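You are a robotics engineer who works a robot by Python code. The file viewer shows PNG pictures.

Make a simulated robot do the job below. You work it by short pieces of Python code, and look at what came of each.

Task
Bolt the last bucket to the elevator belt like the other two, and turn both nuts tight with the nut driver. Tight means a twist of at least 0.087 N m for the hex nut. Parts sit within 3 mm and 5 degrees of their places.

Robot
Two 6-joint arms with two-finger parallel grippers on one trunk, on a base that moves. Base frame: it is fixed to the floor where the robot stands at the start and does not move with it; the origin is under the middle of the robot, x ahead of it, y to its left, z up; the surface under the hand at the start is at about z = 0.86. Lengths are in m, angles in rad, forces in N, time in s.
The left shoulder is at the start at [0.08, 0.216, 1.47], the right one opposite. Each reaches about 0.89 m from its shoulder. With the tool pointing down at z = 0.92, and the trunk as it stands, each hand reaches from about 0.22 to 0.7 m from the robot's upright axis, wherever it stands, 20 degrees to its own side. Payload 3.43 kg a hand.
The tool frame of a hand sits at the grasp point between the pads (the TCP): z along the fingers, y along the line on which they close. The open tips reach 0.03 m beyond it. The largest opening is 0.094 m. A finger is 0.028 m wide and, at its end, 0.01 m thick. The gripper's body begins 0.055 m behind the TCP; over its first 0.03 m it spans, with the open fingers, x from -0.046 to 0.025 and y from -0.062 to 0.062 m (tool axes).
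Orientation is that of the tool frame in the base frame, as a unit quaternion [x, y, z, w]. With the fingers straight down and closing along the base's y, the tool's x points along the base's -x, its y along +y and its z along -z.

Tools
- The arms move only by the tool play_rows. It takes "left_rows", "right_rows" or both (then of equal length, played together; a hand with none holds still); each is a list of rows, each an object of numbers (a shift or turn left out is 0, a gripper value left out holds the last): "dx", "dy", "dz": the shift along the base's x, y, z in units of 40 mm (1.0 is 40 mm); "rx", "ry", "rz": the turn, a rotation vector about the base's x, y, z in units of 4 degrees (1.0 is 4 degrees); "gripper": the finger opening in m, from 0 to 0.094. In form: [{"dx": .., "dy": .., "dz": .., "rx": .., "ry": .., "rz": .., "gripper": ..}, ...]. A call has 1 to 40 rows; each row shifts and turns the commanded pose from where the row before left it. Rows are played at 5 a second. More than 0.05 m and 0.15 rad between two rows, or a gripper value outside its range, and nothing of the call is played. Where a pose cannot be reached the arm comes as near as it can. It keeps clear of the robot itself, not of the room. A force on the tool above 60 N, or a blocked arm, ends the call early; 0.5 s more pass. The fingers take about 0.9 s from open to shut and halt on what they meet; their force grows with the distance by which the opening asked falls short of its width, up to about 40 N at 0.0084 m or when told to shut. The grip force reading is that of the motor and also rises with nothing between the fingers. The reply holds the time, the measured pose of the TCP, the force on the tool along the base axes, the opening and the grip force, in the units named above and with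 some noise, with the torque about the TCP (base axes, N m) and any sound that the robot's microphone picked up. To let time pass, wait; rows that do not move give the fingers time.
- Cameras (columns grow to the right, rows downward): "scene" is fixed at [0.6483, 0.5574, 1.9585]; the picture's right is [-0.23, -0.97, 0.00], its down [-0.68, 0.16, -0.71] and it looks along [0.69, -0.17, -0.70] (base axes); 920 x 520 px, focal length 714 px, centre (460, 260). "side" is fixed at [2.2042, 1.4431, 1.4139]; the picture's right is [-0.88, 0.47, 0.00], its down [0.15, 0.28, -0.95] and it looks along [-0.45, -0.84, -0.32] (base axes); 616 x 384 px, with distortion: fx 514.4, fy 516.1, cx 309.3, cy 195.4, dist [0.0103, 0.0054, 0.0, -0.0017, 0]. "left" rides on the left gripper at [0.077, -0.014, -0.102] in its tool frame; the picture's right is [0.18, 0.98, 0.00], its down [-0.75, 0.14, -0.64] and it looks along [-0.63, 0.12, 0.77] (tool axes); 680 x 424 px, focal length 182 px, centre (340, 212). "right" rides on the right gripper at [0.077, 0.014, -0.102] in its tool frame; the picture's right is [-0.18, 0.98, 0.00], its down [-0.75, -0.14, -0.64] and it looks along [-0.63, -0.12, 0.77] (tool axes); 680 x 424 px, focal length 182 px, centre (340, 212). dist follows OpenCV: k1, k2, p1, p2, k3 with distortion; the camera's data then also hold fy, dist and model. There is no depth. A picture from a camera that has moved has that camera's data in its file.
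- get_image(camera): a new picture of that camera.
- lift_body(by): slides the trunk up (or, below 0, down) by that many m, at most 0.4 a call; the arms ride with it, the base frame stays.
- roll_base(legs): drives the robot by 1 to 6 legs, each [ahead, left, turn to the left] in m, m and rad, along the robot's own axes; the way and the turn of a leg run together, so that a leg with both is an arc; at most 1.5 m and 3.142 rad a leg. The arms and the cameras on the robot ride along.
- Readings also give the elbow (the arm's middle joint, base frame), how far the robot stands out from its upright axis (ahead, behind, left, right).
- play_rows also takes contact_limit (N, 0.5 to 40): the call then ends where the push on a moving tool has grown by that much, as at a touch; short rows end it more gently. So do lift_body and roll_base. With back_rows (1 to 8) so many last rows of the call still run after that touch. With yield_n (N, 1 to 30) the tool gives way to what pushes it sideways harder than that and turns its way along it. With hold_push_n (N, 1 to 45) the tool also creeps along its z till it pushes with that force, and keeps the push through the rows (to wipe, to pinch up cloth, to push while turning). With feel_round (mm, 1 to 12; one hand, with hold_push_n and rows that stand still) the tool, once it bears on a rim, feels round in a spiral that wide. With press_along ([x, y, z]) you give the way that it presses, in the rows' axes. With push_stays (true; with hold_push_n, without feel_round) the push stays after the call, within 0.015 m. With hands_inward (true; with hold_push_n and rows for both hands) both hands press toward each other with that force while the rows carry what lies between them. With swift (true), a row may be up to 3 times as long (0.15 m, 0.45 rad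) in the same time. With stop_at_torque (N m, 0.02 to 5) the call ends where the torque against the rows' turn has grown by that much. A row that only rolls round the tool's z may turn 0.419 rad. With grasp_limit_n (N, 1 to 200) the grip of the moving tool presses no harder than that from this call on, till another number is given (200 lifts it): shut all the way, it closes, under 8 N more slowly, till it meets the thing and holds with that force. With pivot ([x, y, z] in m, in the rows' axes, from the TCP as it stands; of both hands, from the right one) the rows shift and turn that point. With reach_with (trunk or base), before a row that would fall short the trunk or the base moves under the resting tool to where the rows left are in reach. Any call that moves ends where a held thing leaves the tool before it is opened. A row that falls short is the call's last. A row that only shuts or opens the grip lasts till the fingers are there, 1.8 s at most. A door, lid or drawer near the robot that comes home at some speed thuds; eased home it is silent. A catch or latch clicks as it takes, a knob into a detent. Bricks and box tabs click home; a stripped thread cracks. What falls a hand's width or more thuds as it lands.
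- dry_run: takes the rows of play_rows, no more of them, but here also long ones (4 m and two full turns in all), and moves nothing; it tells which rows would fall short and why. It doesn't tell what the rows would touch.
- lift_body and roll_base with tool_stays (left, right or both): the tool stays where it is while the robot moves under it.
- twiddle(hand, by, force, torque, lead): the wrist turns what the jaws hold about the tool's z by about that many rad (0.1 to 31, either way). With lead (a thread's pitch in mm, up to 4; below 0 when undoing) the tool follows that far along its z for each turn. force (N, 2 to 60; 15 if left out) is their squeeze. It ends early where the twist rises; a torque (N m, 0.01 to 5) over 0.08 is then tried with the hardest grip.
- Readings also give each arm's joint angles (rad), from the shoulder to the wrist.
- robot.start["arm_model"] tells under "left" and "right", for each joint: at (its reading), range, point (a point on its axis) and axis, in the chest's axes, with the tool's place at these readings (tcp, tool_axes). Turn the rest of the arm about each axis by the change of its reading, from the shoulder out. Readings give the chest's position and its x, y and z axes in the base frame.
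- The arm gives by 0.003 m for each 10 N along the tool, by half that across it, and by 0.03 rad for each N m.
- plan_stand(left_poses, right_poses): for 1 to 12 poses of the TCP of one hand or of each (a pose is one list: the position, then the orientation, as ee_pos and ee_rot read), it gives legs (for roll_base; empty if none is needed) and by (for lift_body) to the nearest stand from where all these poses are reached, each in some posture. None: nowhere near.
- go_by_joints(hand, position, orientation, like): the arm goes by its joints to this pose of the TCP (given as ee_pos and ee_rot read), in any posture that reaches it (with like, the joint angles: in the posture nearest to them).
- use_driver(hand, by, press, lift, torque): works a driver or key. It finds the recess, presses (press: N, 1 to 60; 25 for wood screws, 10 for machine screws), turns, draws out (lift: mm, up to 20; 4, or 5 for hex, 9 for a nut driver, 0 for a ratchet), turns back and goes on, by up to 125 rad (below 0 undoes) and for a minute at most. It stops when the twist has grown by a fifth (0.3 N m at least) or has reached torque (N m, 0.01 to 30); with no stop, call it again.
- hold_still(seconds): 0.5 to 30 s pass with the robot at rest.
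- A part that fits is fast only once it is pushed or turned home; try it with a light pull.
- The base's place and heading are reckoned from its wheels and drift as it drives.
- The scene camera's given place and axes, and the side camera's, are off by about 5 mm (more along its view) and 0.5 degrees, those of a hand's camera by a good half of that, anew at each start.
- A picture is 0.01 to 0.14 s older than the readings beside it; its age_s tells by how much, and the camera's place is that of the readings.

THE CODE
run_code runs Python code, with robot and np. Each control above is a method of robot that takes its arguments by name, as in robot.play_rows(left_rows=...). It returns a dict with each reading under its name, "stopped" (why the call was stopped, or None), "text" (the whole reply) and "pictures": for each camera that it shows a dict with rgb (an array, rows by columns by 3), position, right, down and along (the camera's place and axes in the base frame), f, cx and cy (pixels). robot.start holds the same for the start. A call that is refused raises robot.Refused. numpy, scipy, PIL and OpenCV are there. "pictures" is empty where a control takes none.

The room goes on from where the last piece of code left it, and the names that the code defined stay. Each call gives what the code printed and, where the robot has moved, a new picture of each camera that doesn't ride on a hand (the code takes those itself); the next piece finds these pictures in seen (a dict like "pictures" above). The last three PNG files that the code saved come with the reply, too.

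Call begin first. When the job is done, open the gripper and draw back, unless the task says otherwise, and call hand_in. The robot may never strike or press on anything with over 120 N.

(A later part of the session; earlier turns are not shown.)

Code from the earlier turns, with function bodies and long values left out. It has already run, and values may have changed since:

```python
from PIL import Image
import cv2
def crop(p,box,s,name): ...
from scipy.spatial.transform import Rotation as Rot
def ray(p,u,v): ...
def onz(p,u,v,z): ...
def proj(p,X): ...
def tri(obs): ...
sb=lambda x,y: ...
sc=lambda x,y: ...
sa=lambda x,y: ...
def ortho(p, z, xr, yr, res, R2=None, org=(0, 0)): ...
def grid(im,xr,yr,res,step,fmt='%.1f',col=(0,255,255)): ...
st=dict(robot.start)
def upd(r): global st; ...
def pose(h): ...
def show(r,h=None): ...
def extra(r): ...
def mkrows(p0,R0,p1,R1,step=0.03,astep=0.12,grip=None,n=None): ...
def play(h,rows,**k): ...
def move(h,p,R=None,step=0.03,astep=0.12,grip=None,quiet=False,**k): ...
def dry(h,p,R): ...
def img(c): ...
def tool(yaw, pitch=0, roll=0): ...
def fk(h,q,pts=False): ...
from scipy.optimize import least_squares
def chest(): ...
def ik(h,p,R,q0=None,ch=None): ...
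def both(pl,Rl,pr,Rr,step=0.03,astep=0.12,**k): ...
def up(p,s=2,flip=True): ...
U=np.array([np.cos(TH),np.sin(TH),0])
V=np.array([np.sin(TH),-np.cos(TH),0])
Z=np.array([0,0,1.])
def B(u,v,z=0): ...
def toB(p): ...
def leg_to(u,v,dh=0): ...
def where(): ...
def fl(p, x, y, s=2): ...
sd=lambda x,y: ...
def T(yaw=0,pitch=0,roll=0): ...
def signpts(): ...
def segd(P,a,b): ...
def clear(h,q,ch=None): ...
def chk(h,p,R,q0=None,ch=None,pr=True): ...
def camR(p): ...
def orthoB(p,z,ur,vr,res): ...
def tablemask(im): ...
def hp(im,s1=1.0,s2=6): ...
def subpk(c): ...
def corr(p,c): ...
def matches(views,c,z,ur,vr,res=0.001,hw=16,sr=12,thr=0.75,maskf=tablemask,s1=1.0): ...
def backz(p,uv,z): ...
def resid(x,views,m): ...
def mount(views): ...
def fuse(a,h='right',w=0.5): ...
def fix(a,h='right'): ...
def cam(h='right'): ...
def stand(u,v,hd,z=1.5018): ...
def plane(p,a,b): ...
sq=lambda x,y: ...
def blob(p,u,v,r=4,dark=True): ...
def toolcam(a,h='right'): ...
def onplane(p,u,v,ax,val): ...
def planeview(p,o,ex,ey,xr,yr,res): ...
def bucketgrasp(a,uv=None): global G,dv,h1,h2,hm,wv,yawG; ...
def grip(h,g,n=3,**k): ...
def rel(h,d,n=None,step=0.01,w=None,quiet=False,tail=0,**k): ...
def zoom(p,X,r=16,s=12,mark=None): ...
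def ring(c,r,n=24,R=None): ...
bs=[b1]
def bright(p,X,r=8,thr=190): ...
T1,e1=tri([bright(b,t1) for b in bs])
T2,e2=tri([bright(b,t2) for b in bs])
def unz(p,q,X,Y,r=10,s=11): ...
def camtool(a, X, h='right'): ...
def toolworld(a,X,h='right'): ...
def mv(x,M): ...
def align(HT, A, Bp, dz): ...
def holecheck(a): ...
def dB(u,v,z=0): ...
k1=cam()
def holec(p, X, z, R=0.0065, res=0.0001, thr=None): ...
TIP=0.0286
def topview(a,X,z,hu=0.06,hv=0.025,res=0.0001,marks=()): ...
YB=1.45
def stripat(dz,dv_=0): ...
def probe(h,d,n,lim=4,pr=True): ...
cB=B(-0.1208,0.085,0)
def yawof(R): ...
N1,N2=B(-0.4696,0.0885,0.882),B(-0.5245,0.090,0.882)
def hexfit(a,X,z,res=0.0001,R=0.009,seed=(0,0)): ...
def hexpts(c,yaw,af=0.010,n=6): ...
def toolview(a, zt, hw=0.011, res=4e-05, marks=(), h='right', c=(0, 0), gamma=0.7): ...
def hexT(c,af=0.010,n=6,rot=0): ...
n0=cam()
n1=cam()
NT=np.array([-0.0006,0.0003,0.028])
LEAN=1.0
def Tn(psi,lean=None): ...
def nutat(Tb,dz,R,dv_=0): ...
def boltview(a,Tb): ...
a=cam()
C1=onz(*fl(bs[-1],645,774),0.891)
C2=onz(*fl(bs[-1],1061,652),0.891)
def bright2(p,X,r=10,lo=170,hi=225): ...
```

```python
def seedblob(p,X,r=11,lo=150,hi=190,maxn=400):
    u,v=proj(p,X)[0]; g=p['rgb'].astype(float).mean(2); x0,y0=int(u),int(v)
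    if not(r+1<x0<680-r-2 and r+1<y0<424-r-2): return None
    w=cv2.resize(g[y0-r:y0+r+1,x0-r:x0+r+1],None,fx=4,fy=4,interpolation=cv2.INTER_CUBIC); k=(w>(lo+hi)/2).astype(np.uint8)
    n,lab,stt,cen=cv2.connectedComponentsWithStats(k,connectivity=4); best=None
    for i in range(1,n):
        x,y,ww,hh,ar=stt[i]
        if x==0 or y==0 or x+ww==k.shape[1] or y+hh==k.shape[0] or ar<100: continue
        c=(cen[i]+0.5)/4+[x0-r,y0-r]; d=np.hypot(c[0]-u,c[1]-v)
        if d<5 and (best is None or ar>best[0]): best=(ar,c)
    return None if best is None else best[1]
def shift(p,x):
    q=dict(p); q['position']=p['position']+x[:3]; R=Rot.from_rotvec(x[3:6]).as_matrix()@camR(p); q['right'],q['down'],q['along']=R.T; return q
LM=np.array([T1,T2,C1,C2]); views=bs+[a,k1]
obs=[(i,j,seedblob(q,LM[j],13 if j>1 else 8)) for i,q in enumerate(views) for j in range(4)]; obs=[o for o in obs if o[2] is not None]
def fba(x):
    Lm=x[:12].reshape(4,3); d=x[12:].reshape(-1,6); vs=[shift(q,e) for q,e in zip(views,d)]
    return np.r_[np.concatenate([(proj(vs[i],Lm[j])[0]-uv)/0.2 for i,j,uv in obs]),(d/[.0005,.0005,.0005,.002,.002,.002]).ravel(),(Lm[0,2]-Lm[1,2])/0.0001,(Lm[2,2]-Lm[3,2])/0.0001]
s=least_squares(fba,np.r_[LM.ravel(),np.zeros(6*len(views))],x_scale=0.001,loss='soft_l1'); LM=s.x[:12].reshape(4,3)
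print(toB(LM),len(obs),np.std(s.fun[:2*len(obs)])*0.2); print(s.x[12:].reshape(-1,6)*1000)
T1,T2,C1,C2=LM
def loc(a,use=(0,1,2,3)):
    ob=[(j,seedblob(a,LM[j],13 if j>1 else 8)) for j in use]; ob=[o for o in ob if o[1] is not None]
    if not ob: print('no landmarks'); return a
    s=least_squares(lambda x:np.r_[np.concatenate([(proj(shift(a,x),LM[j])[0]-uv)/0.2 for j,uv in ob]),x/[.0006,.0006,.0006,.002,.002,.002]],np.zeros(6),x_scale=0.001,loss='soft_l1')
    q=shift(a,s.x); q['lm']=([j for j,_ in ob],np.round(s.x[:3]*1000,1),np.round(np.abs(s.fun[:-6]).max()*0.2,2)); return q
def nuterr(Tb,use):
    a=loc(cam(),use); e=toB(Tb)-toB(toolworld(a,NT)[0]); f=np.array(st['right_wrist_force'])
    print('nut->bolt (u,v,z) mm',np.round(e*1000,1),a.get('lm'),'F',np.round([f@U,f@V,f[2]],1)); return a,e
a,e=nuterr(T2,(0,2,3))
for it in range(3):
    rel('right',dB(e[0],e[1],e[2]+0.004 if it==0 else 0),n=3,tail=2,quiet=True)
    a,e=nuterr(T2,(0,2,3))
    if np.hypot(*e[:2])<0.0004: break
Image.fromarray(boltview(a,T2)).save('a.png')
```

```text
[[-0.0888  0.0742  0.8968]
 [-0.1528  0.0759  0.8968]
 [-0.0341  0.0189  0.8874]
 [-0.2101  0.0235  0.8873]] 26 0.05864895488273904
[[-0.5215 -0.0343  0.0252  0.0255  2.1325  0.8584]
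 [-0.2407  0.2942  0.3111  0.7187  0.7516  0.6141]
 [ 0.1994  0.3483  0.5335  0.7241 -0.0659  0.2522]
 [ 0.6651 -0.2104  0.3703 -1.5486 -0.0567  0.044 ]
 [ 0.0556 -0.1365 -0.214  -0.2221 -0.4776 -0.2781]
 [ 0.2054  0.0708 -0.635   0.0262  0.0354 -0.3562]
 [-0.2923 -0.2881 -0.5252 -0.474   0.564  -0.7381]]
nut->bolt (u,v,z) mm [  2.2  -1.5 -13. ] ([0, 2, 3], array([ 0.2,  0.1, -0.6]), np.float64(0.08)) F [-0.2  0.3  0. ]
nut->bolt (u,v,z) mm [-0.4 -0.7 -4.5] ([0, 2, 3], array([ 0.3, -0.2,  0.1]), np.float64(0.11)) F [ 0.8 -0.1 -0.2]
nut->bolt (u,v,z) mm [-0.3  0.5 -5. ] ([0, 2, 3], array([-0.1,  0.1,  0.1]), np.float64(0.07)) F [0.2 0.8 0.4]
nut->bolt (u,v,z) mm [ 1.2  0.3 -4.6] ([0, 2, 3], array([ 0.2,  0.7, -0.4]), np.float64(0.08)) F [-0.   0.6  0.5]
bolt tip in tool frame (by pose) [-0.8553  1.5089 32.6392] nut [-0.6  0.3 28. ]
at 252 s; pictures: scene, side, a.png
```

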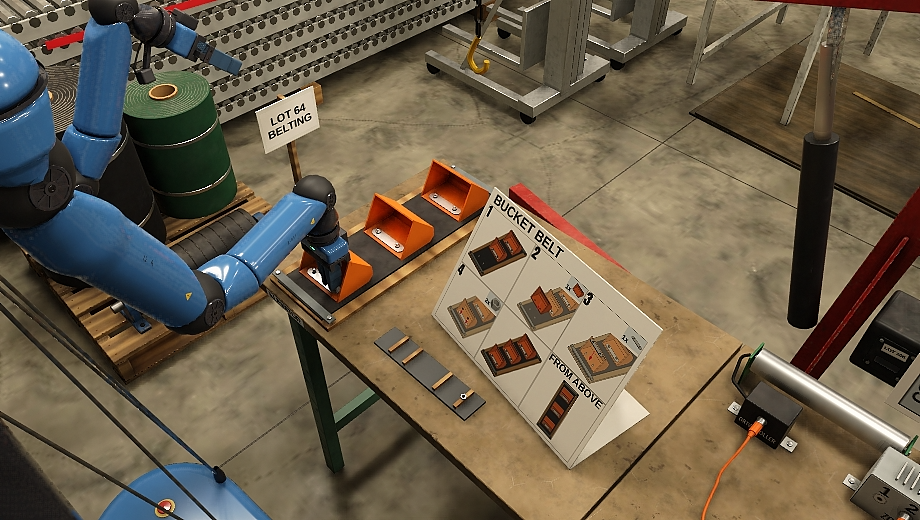

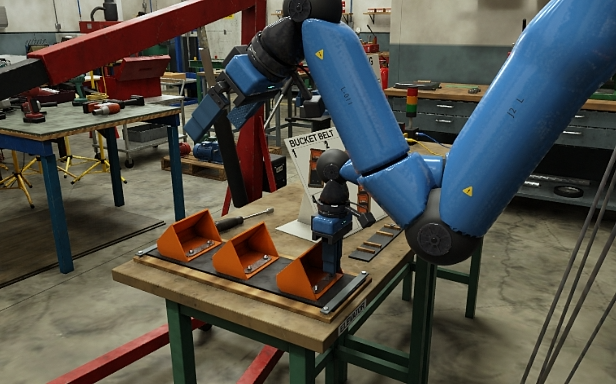

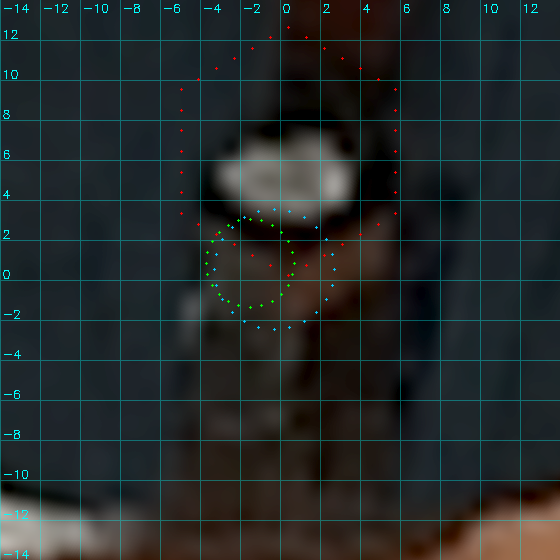

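```python
def centre(Tb,use,h,tol=0.0005,n=7):
    a,e=nuterr(Tb,use)
    for it in range(n):
        if np.hypot(*e[:2])<tol and abs(e[2]+h)<0.0012: break
        rel('right',dB(0.6*e[0],0.6*e[1],0.8*(e[2]+h)),n=2,tail=2,quiet=True)
        a,e=nuterr(Tb,use)
    return a,e
a,e=centre(T2,(0,2,3),0.0018)
for i in range(7):
    r=probe('right',[0,0,-0.001],1,pr=False); a,e=nuterr(T2,(0,2,3))
    if r['right_wrist_force'][2]>3.5: break
Image.fromarray(boltview(a,T2)).save('a.png')
```

```text
nut->bolt (u,v,z) mm [ 1.2  0.3 -4.6] ([0, 2, 3], array([ 0.2,  0.7, -0.4]), np.float64(0.08)) F [-0.   0.6  0.5]
nut->bolt (u,v,z) mm [-0.1 -0.4 -2.7] ([0, 2, 3], array([ 0.1,  0.1, -0.2]), np.float64(0.09)) F [ 0.2 -0.6 -0.1]
nut->bolt (u,v,z) mm [-0.2 -0.4 -1.9] ([0, 2, 3], array([-0.2, -0.1, -0.6]), np.float64(0.04)) F [ 0.1  0.2 -0.1]
nut->bolt (u,v,z) mm [ 0.1  0.  -0.5] ([0, 2, 3], array([ 0.1, -0.4, -0.4]), np.float64(0.05)) F [-0.  -0.1  0.6]
nut->bolt (u,v,z) mm [-0.2 -0.2  0.4] ([0, 2, 3], array([-0.3, -0.3, -0.3]), np.float64(0.03)) F [-0.2  0.3 -0.2]
nut->bolt (u,v,z) mm [ 0.  -0.2  0.9] ([0, 2, 3], array([-0.2, -0.3, -0.4]), np.float64(0.03)) F [-1.1 -0.5  0.2]
nut->bolt (u,v,z) mm [0.3 0.2 2.3] ([0, 2, 3], array([ 0.8, -0.9, -0.4]), np.float64(0.03)) F [-0.5  0.3  0.4]
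nut->bolt (u,v,z) mm [-0.1 -0.1  3.4] ([0, 2, 3], array([ 0.5, -0.2,  0.6]), np.float64(0.06)) F [ 0.1 -0.3 -0.6]
nut->bolt (u,v,z) mm [-0.1  0.2  4.1] ([0, 2, 3], array([ 0.4, -0. ,  0.2]), np.float64(0.05)) F [ 0.4 -0.1  1.3]
bolt tip in tool frame (by pose) [-0.8987  0.1857 23.914 ] nut [-0.6  0.3 28. ]
at 265 s; pictures: scene, side, a.png
```

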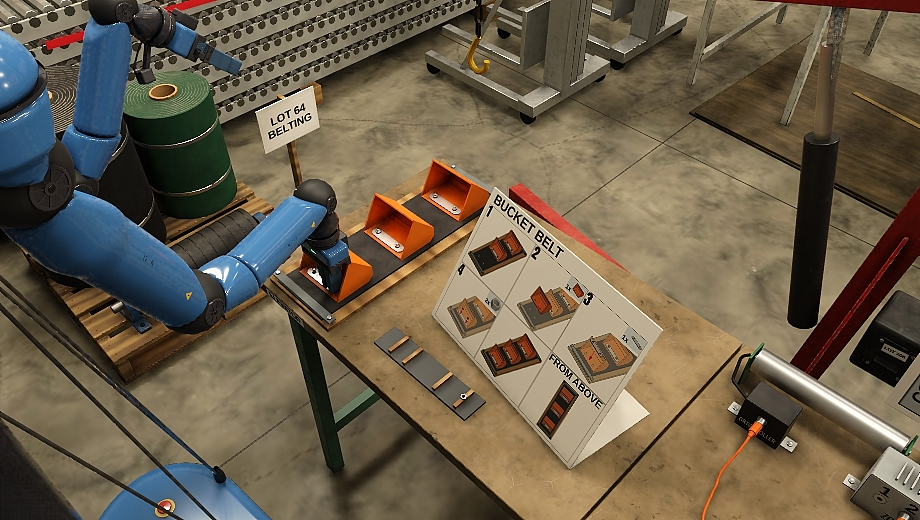

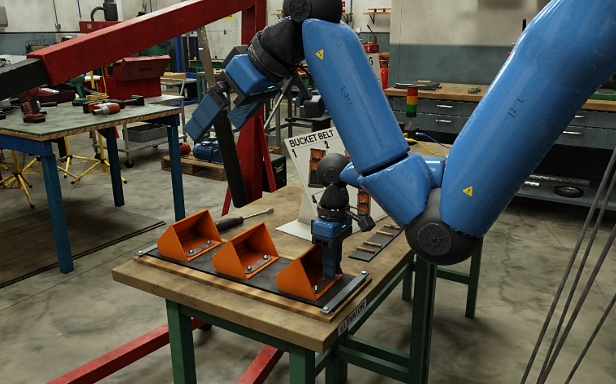

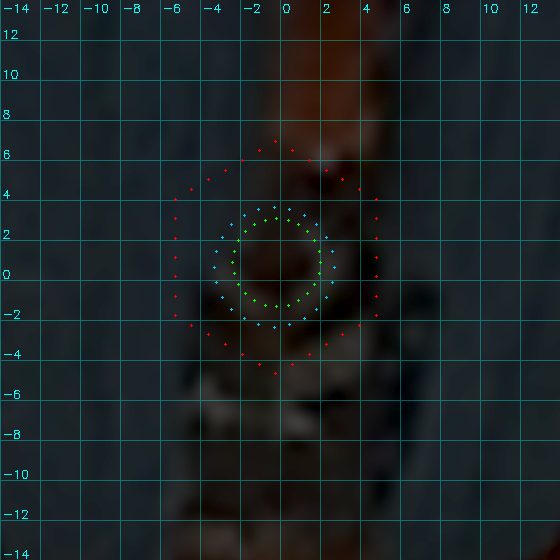

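```python
for i in range(4):
    r=probe('right',[0,0,-0.0008],1,pr=False); a,e=nuterr(T2,(0,2,3))
    if r['right_wrist_force'][2]>3.5: break
Image.fromarray(np.hstack([toolview(q,0.023,gamma=0.45,marks=[(hexT(NT-[0,0,0.005]),(255,0,0))]) for q in (n1,a)])).save('a.png'); crop(img('side'),(280,220,370,320),8,'b.png')
```

```text
nut->bolt (u,v,z) mm [-0.1  0.2  4.2] ([0, 2, 3], array([ 0.7, -0.3, -0.1]), np.float64(0.13)) F [-0.7 -1.   2.9]
nut->bolt (u,v,z) mm [-0.1  0.2  4.2] ([0, 2, 3], array([ 0.7, -0.3, -0.1]), np.float64(0.07)) F [-1.1 -2.   5.5]
at 268 s; pictures: scene, side, a.png, b.png
```

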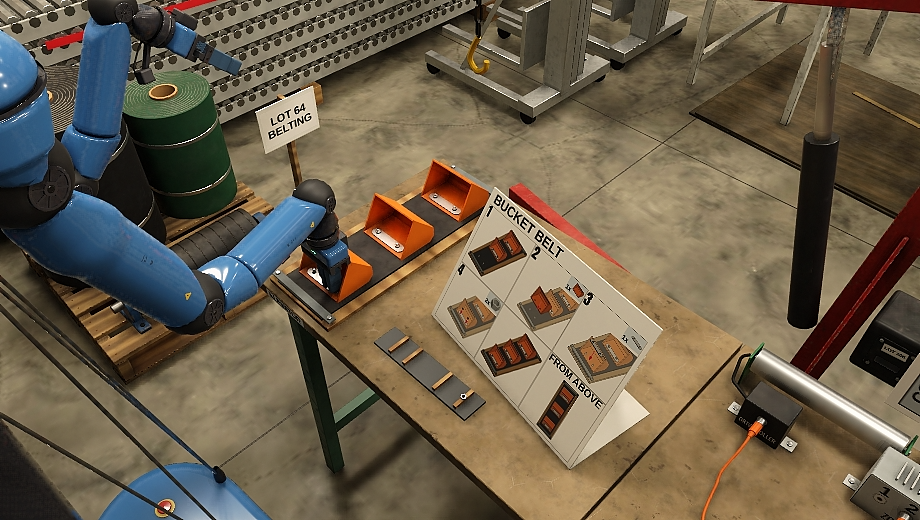

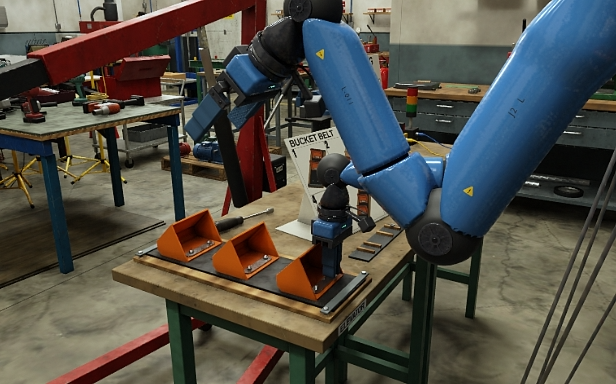

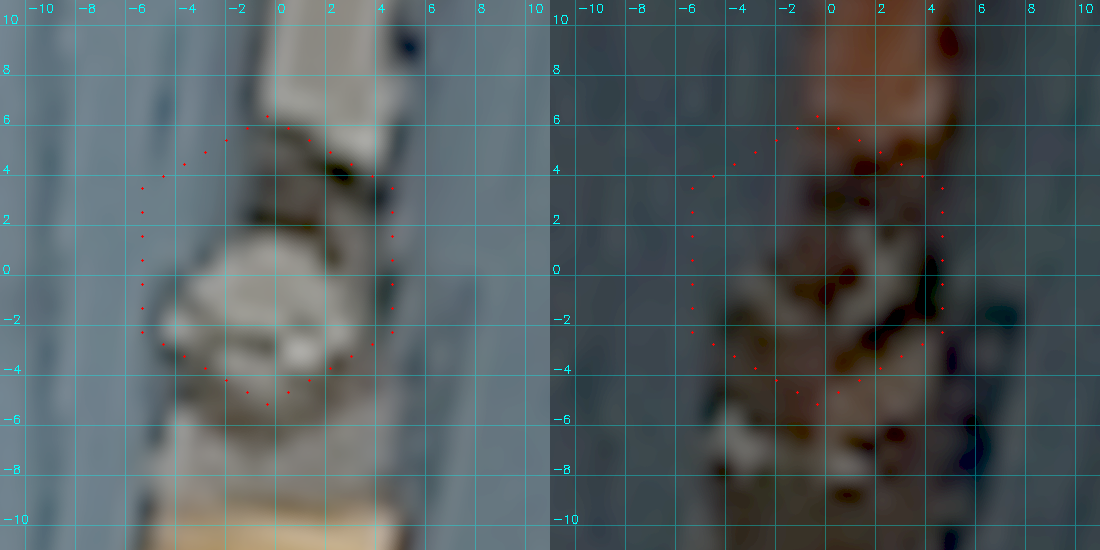

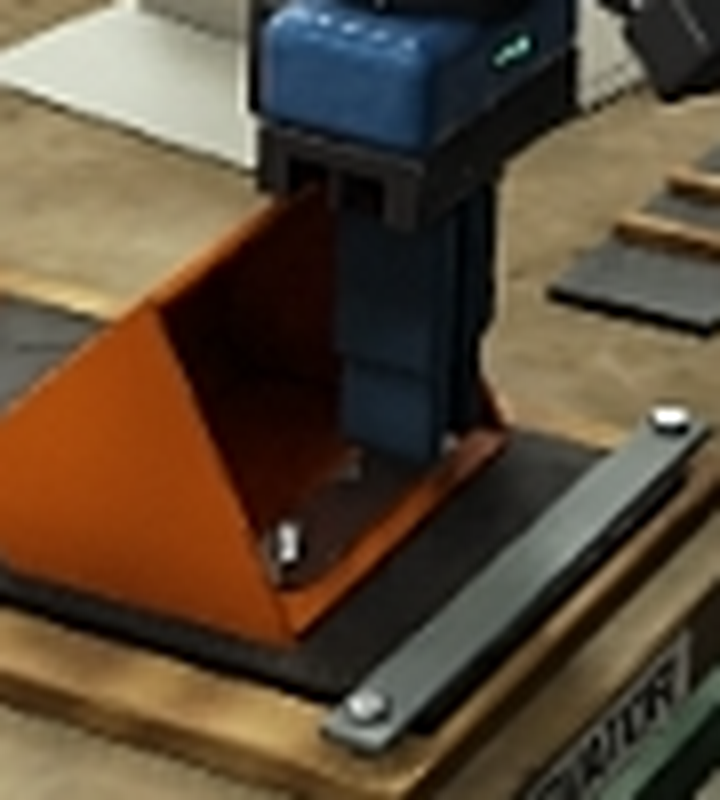

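```python
show(st,'right')
def roll(h,deg,piv=None,stepdeg=8,lead=0.0,**k):
    # deg>0: clockwise seen from above (about the tool's +z)
    p,R=pose(h); n=int(np.ceil(abs(deg)/stepdeg)); ax=T(YB,LEAN).apply([0,0,1])
    rows=mkrows(np.zeros(3),Rot.identity(),ax*lead*deg/360,Rot.identity(),n=n)
    w=ax*deg/n/4
    for q in rows: q.update(rx=float(w[0]),ry=float(w[1]),rz=float(w[2]))
    if piv is not None: k['pivot']=list(map(float,R.apply(piv)))
    r=play(h,rows,**k); f=np.array(r[h+'_wrist_force'])
    print('roll',deg,'yaw %.1f'%yawof(pose(h)[1]),'z',pose(h)[0][2],'F',np.round([f@U,f@V,f[2]],1),'T',r[h+'_wrist_torque'],'op',r[h+'_opening'],'q7',r[h+'_joint angles'][6],r['stopped']); extra(r); return r
sd0=img('side')
for d in (45,45,45):
    r=roll('right',d,NT,hold_push_n=4); a,e=nuterr(T2,(0,2,3))
    if r['stopped']: break
sd1=img('side')
Image.fromarray(np.hstack([cv2.resize(q['rgb'][220:320,265:365],None,fx=6,fy=6,interpolation=cv2.INTER_CUBIC) for q in (sd0,sd1)])).save('a.png')
```

```text
t 267.6 stopped None
  right [1.7071 0.5972 0.921 ] [ 0.477  0.879 -0.005  0.009] F [-2.0, 1.1, 5.5] T [0.05, 0.07, -0.01] op 0.0092 gf 26.7 q [-0.265, 0.288, 0.0, 1.274, -0.007, -1.541, 0.335]
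roll 45 yaw -43.6 z 0.9208 F [0.  0.4 4.4] T [-0.01, -0.02, 0.03] op 0.0092 q7 1.122 None
  >> right joints allow a turn about the tool's z of: [1.745, -4.014]
nut->bolt (u,v,z) mm [-0.3  0.2  4.4] ([0, 3], array([-0.3,  0.7, -0. ]), np.float64(0.07)) F [0.  0.4 4.4]
roll 45 yaw -88.6 z 0.9207 F [0.7 0.1 2.3] T [0.03, 0.05, -0.01] op 0.0092 q7 1.906 None
  >> right joints allow a turn about the tool's z of: [1.047, -4.887]
no landmarks
nut->bolt (u,v,z) mm [-0.1 -0.8  3.8] None F [0.7 0.1 2.3]
roll 45 yaw -133.7 z 0.9192 F [-0.8  1.3  4.1] T [0.01, -0.02, 0.03] op 0.0092 q7 2.693 None
  >> right joints allow a turn about the tool's z of: [0.175, -5.585]
nut->bolt (u,v,z) mm [-0.3  2.2  4.1] ([2], array([-1.2,  2.3,  1.3]), np.float64(0.08)) F [-0.8  1.3  4.1]
at 272 s; pictures: scene, side, a.png
```

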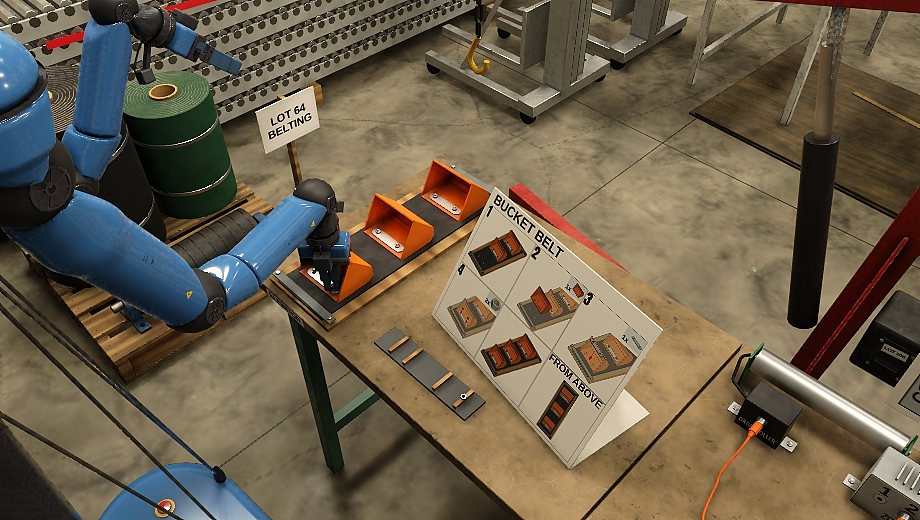

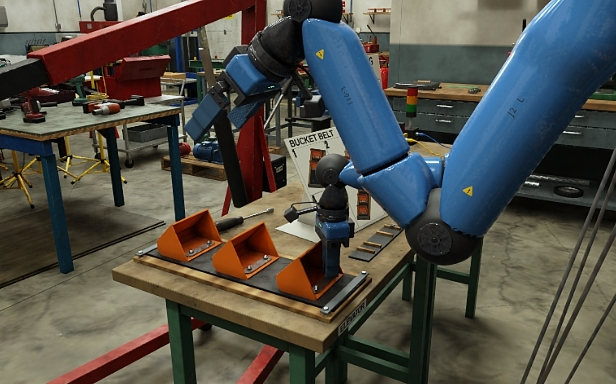

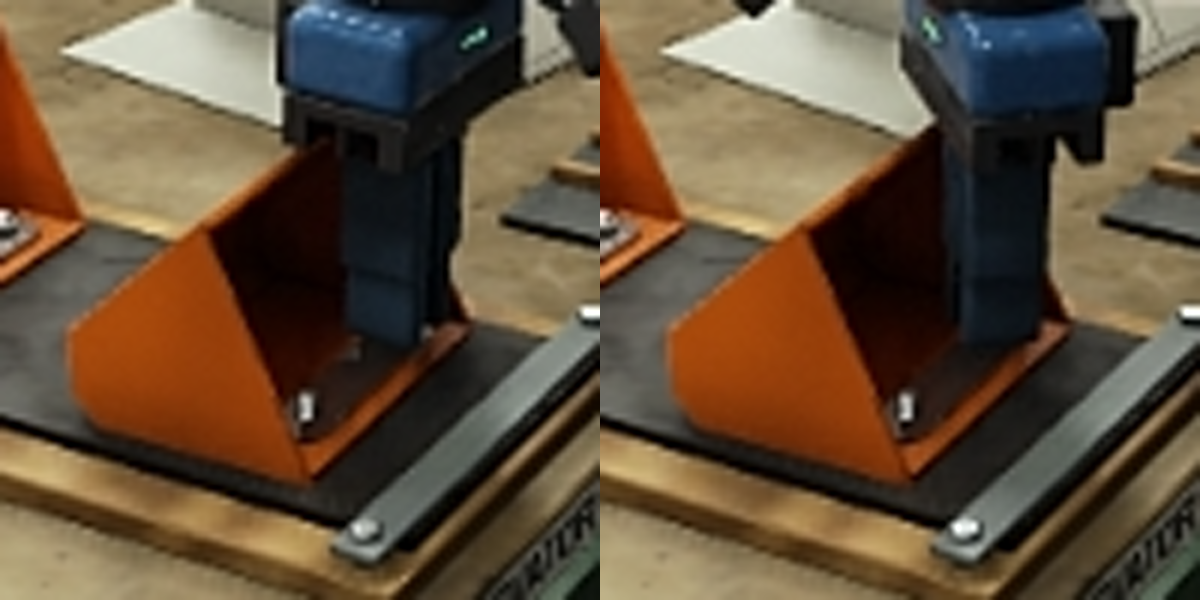

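```python
for i in range(4):
    r=probe('right',[0,0,0.001],1)
    if r['right_wrist_force'][2]<-3: break
```

```text
0 [-0.1522  0.0762  0.9192] F(u,v,z) [-1.6  2.2  0.6] T [-0.07, -0.01, -0.01] 
0 [-0.1522  0.0762  0.9192] F(u,v,z) [-2.4  1.1  1.3] T [-0.01, 0.06, 0.01] 
0 [-0.1522  0.0762  0.9192] F(u,v,z) [-1.1  1.4 -0.5] T [-0.07, 0.01, -0.01] 
0 [-0.1522  0.0762  0.9192] F(u,v,z) [-2.2  2.2 -4. ] T [-0.05, -0.03, 0.01]
at 277 s; pictures: scene, side
```

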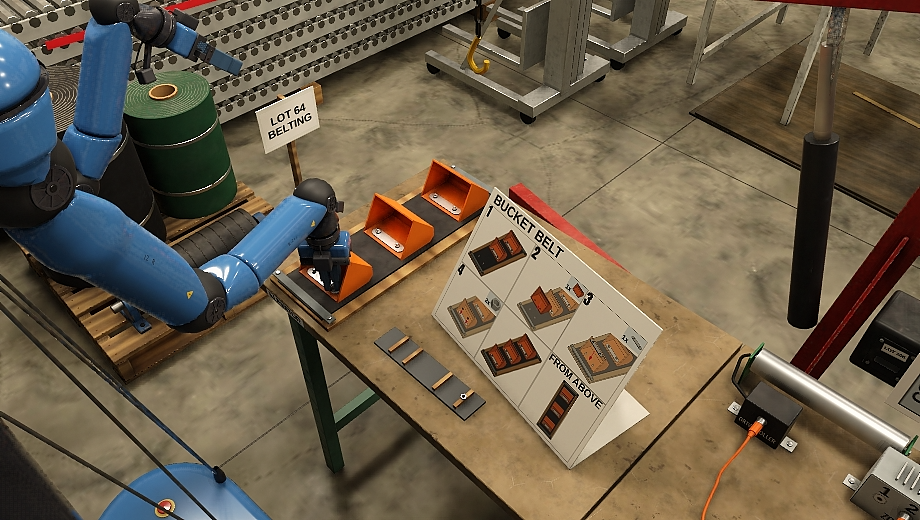

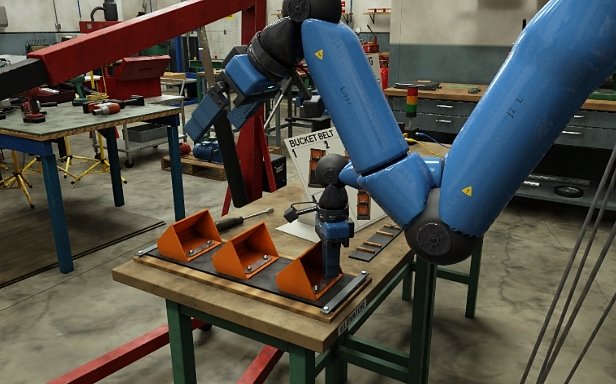

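```python
rel('right',dB(-0.0004,0.0004,-0.0015),n=1,tail=2,quiet=True)
r=roll('right',13,NT,hold_push_n=2)
yw=yawof(pose('right')[1]); z0=pose('right')[0][2]
grip('right',0.016)
rel('right',[0,0,0.012],step=0.004,quiet=True); rel('right',dB(0,-0.014,0),step=0.005,quiet=True)
r=roll('right',yw-YB,stepdeg=20)
a=loc(cam(),(0,2,3)); Image.fromarray(np.hstack([topview(a,T2,0.8975,0.014,0.014,0.00005),zoom(a,T2,20,14)])).save('a.png'); print(yw)
```

```text
roll 13 yaw -147.0 z 0.9192 F [-1.3 -2.5  1.7] T [0.01, -0.03, 0.0] op 0.0092 q7 2.925 None
  >> right joints allow a turn about the tool's z of: [0.0, -5.934]
t 279.7 stopped None
  right [1.7104 0.5961 0.9188] [ 0.976 -0.216  0.007  0.009] F [-0.3, 1.8, 0.1] T [-0.06, 0.02, -0.01] op 0.0161 gf 0.1 q [-0.265, 0.298, 0.0, 1.255, -0.009, -1.534, 2.918]
  >> right joints allow a turn about the tool's z of: [0.0, -5.934]
roll -148.47501202159577 yaw 1.9 z 0.9301 F [ 0.6 -0.1 -0.1] T [0.03, 0.01, -0.01] op 0.0162 q7 0.333 None
  >> right joints allow a turn about the tool's z of: [2.618, -3.316]
-147.02501202159578
at 284 s; pictures: scene, side, a.png
```

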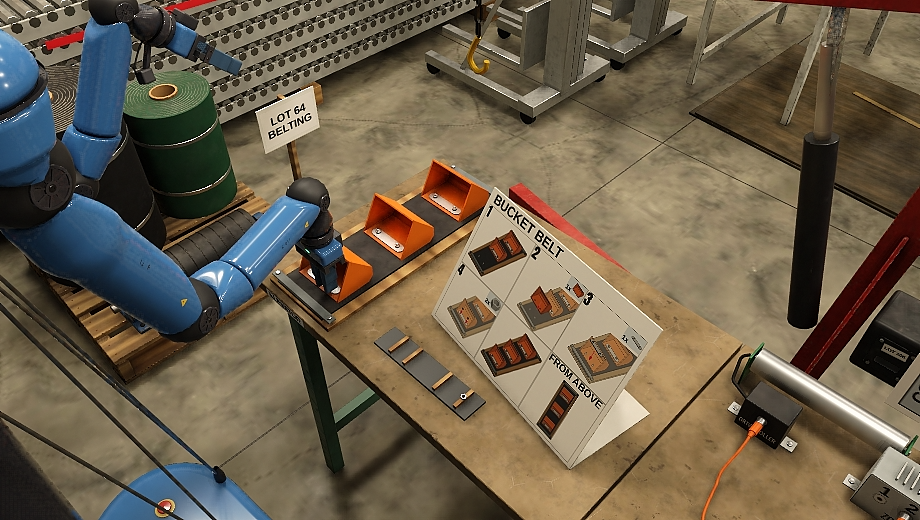

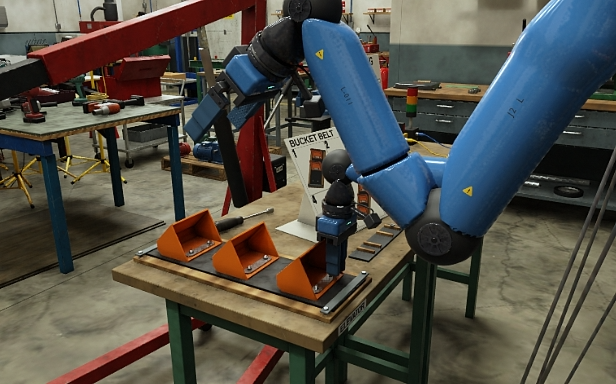

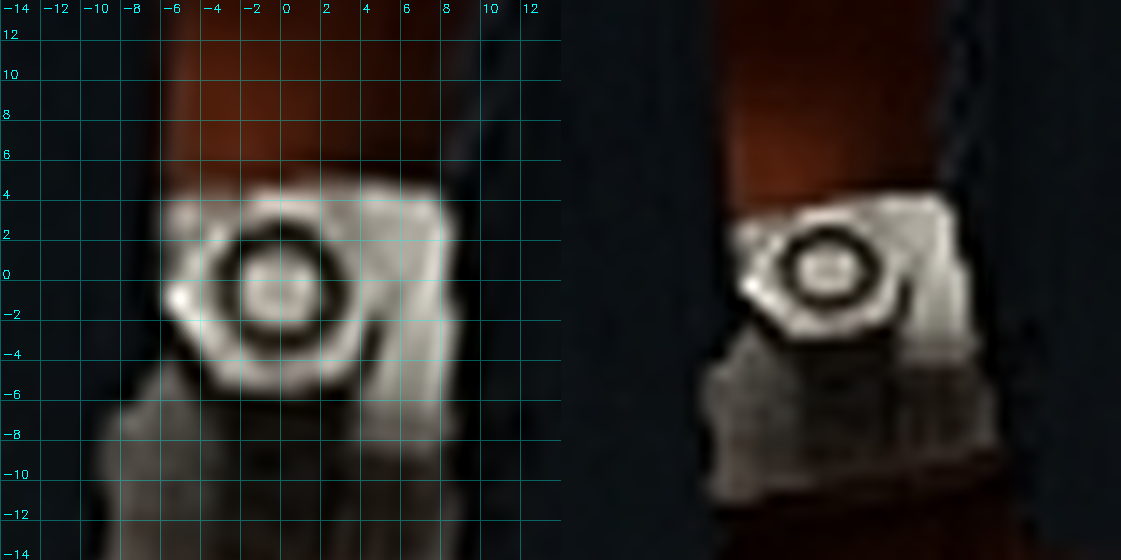

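```python
def stroke(Tb,yw_end,ztcp,back=300):
    # nut flats were last gripped at yaw yw_end; start 'back' degrees earlier
    psi=yw_end+back
    cur=yawof(pose('right')[1])
    roll('right',cur-psi,stepdeg=20)
    R=Tn(psi-YB); tipc=np.array([0,0.0003,0.028])
    tgt=np.r_[(Tb-R.apply(tipc))[:2],ztcp]
    move('right',tgt+Z*0.011,R,step=0.004,quiet=True,contact_limit=4)
    a=cam(); e=Tb-toolworld(a,tipc)[0]; print('err',np.round(e*1000,1))
    r=rel('right',[0.7*e[0],0.7*e[1],ztcp-toolworld(a,[0,0,0])[0][2]],step=0.002,contact_limit=4,quiet=True)
    if r['stopped']: return r
    r=grip('right',0.0,grasp_limit_n=25)
    if not 0.008<r['right_opening']<0.0105: print('odd grip'); return r
    for d in [back/3]*3:
        r=roll('right',d,tipc,hold_push_n=2.5,stepdeg=10)
        if r['stopped']: break
    return r
r=stroke(T2,yw,0.9197)
```

```text
roll -151.03789448902313 yaw 153.0 z 0.9303 F [0.8 0.1 0.6] T [0.0, -0.02, 0.0] op 0.0162 q7 -2.306 None
  >> right joints allow a turn about the tool's z of: [5.236, -0.698]
err [-0.4 -0.6 -6.2]
t 290.0 stopped None
  right [1.709  0.5973 0.9202] [ 0.733 -0.68   0.007  0.004] F [-2.5, -0.4, 1.6] T [0.01, 0.07, 0.01] op 0.0094 gf 24.0 q [-0.267, 0.297, 0.0, 1.26, -0.012, -1.543, -2.306]
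  >> right joints allow a turn about the tool's z of: [5.236, -0.698]
roll 100.0 yaw 53.0 z 0.9196 F [0.4 0.3 1.7] T [0.1, 0.02, 0.01] op 0.0092 q7 -0.565 None
  >> right joints allow a turn about the tool's z of: [3.491, -2.443]
roll 100.0 yaw -47.3 z 0.9178 F [-2.7  0.1  2.3] T [-0.1, 0.11, 0.01] op 0.0092 q7 1.185 None
  >> right joints allow a turn about the tool's z of: [1.745, -4.189]
roll 100.0 yaw -147.4 z 0.9182 F [-1.6 -2.2  1.1] T [0.08, 0.07, -0.01] op 0.0094 q7 2.932 None
  >> right joints allow a turn about the tool's z of: [0.0, -5.934]
at 297 s; pictures: scene, side
```

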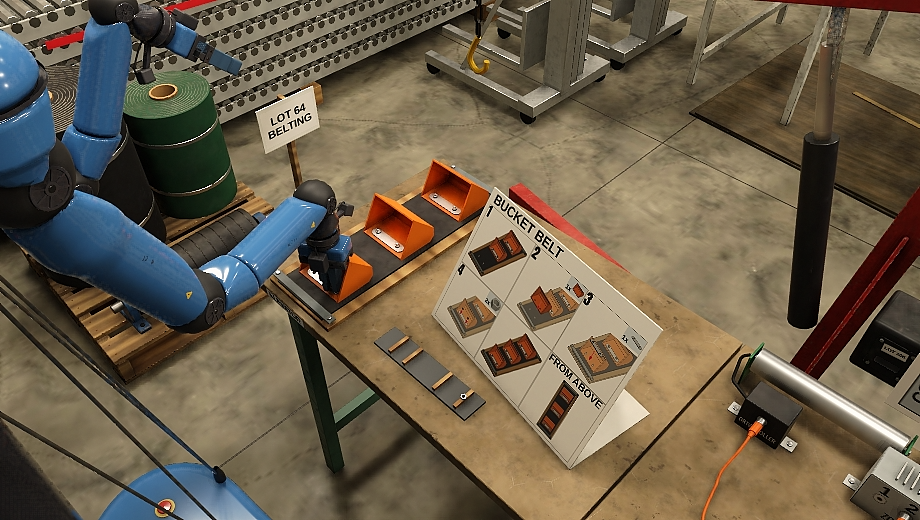

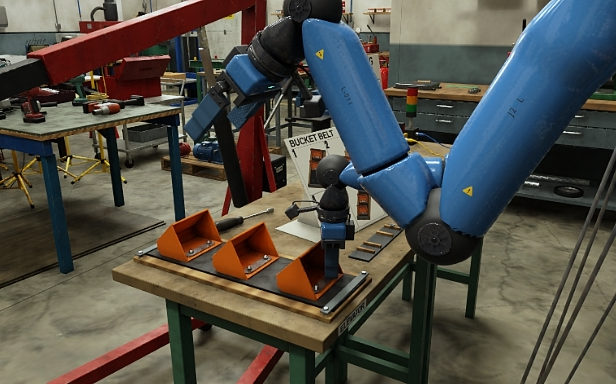

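```python
def letgo():
    yw=yawof(pose('right')[1])
    grip('right',0.016)
    rel('right',[0,0,0.013],step=0.004,quiet=True); rel('right',dB(0,-0.016,0),step=0.005,quiet=True)
    roll('right',yw-YB,stepdeg=20); return yw
ywR=letgo()
a=loc(cam(),(0,2,3)); im0=np.hstack([topview(a,T2,0.896,0.014,0.014,0.00005),zoom(a,T2,20,14)])
move('right',B(-0.15,0.035,0.955),T(YB),quiet=True,grip=0.005,step=0.015)
uu,v0=-0.0593-0.0075,0.0395
move('right',B(uu,v0-0.002,0.95),T(YB),quiet=True,step=0.02)
r=move('right',B(uu,v0,0.8935+TIP),T(YB),quiet=True,step=0.005,contact_limit=4)
r=rel('right',dB(0,0.0125,0),step=0.001,contact_limit=3.5,quiet=True); print(toB(pose('right')[0]))
rel('right',dB(0,-0.01,0.0),step=0.005,quiet=True); rel('right',dB(0,-0.005,0.03),step=0.015,quiet=True)
move('right',B(-0.12,0.04,1.02),T(YB),quiet=True,grip=0.06)
move('right',B(-0.12,0.10,1.02),T(YB),quiet=True); k=loc(cam(),(2,3))
Image.fromarray(im0).save('a.png')
Image.fromarray(np.hstack([topview(k,cB,z,0.075,0.04,0.00025,marks=[(ring(T1,0.003),(255,0,0)),(ring(T2,0.003),(255,0,0))]) for z in (0.8855,0.967)])).save('b.png')
```

```text
t 298.8 stopped None
  right [1.7093 0.5969 0.9183] [ 0.975 -0.223  0.006  0.007] F [0.8, 0.4, -0.1] T [0.04, 0.02, 0.0] op 0.0163 gf 0.1 q [-0.265, 0.295, 0.0, 1.257, -0.009, -1.534, 2.932]
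  >> right joints allow a turn about the tool's z of: [0.0, -5.934]
roll -148.81130235896995 yaw 1.7 z 0.9312 F [ 0.4 -0.2 -0.4] T [-0.01, -0.05, -0.02] op 0.0162 q7 0.34 None
  >> right joints allow a turn about the tool's z of: [2.618, -3.316]
[-0.0669  0.0502  0.9215]
at 314 s; pictures: scene, side, a.png, b.png
```

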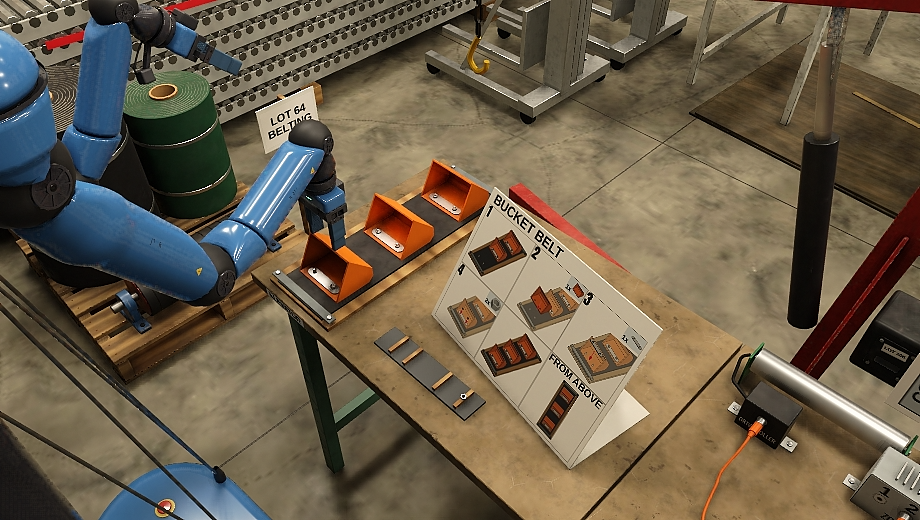

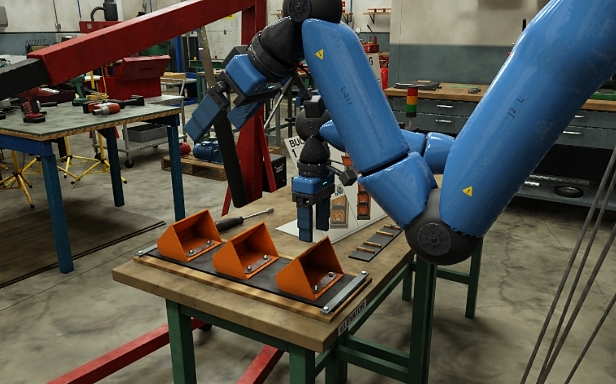

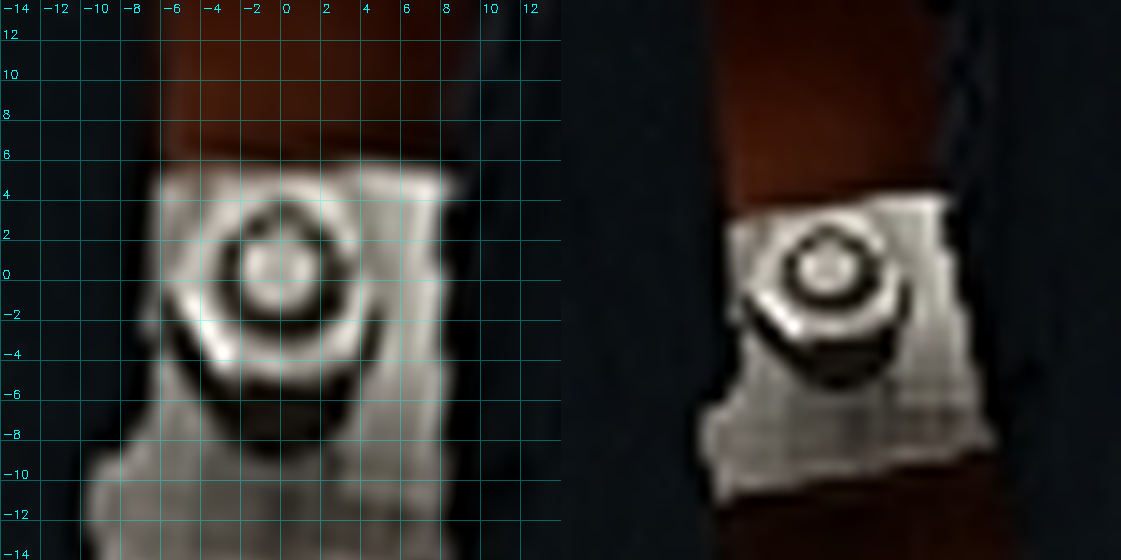

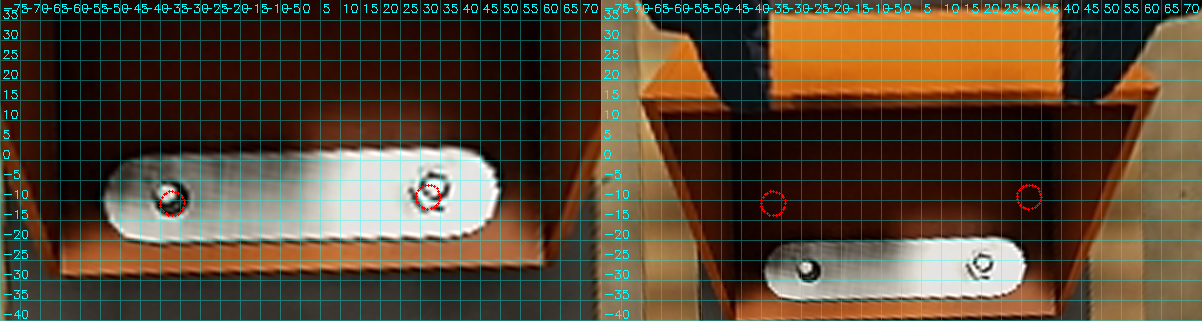

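```python
move('right',B(-0.13,0.04,1.01),T(0),quiet=True)
move('right',B(-0.44,0.06,0.97),T(-45),quiet=True,grip=0.018)
move('right',N2+Z*(TIP+0.008),T(-87),quiet=True,step=0.012)
a=cam(); print(toB(toolworld(a,[0,0,TIP])))
Image.fromarray(topview(a,N2,0.882,0.011,0.011,0.00004,marks=[(hexpts(N2,3),(255,0,0)),(ring(N2,0.003),(255,0,0))])).save('a.png')
Image.fromarray(up(a)).save('b.png')
```

```text
[[-0.5239  0.0905  0.8917]]
at 320 s; pictures: scene, side, a.png, b.png
```

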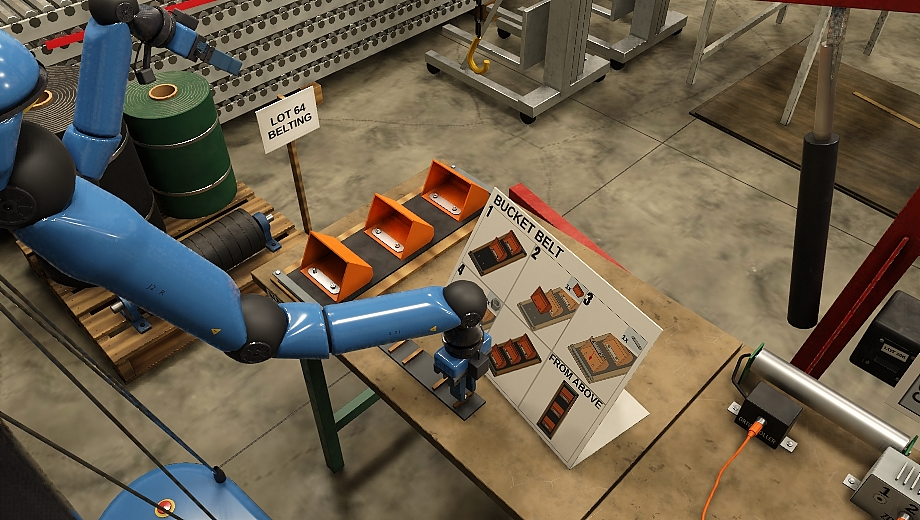

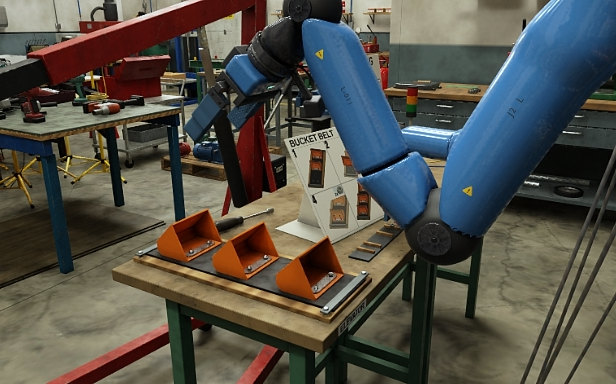

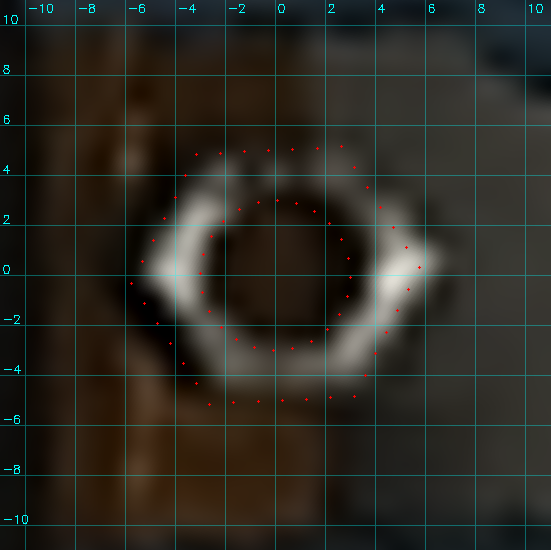

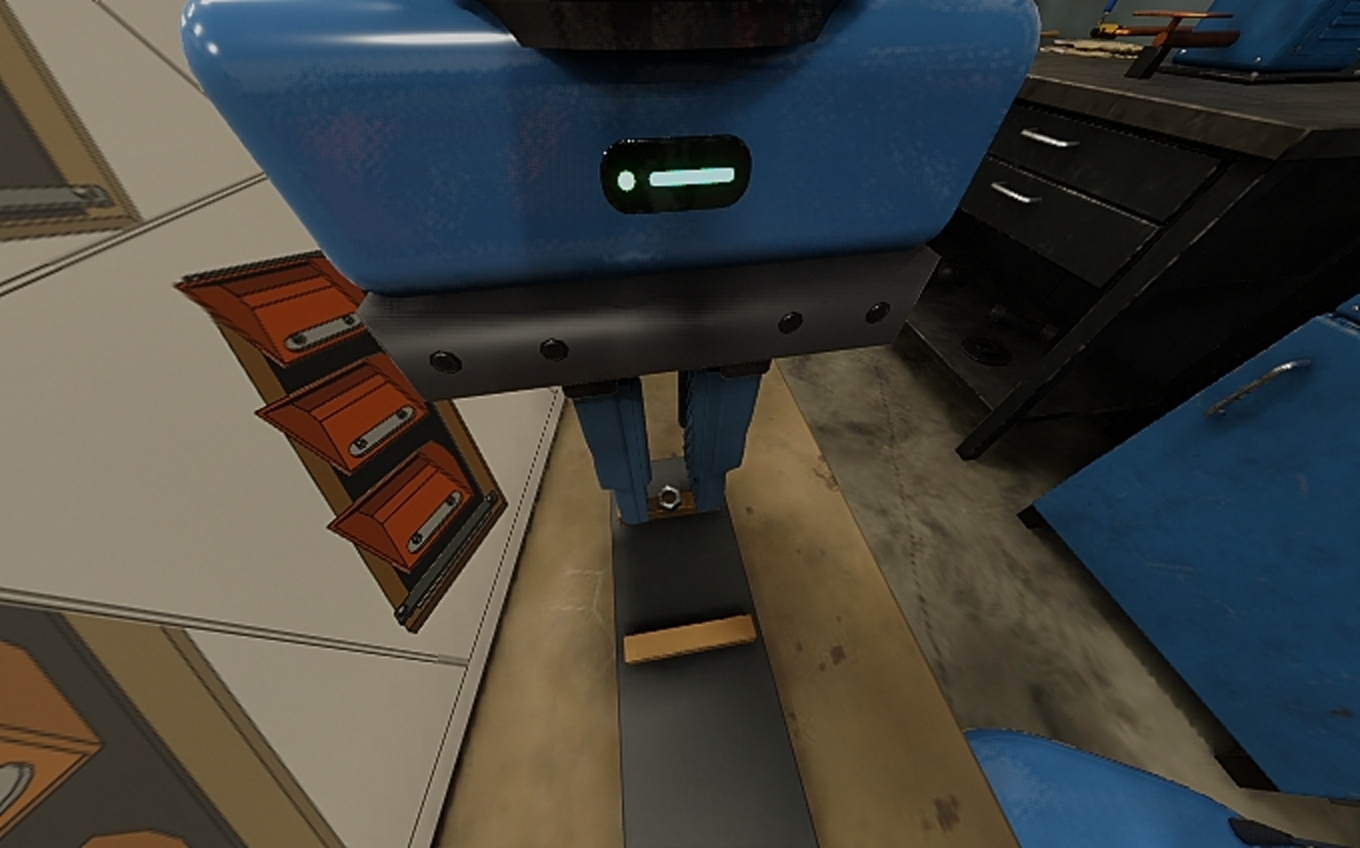

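```python
r=rel('right',dB(-0.0011,-0.0006,-0.007),n=4,quiet=True)
r=rel('right',[0,0,-0.0095],step=0.001,contact_limit=3.5)
for i in range(3):
    r=upd(robot.hold_still(seconds=0.6)); print(r['right_wrist_force'],r['right_ee_pos'])
    if r['right_wrist_force'][2]>1.2 or r['right_ee_pos'][2]<0.9046: break
    rel('right',[0,0,-0.0008],quiet=True)
a=cam(); print(toB(toolworld(a,[0,0,TIP])))
Image.fromarray(toolview(a,0.023,marks=[(hexT([0,0,0.023]),(255,0,0)),(ring([0,0,0.023],0.0033),(255,0,0))])).save('a.png')
```

```text
t 323.9 stopped None
  right [1.3999 0.3888 0.9041] [ 0.954  0.299 -0.001  0.   ] F [-0.8, 0.7, 0.9] T [0.0, -0.01, -0.02] op 0.0178 gf 0.0 q [0.536, 0.429, 0.0, 1.011, -0.003, -1.436, 1.075]
  >> right joints allow a turn about the tool's z of: [1.92, -4.014]
[-0.2, -0.1, 0.1] [1.3999, 0.3888, 0.9041]
[[-0.5247  0.0905  0.8749]]
at 325 s; pictures: scene, side, a.png
```

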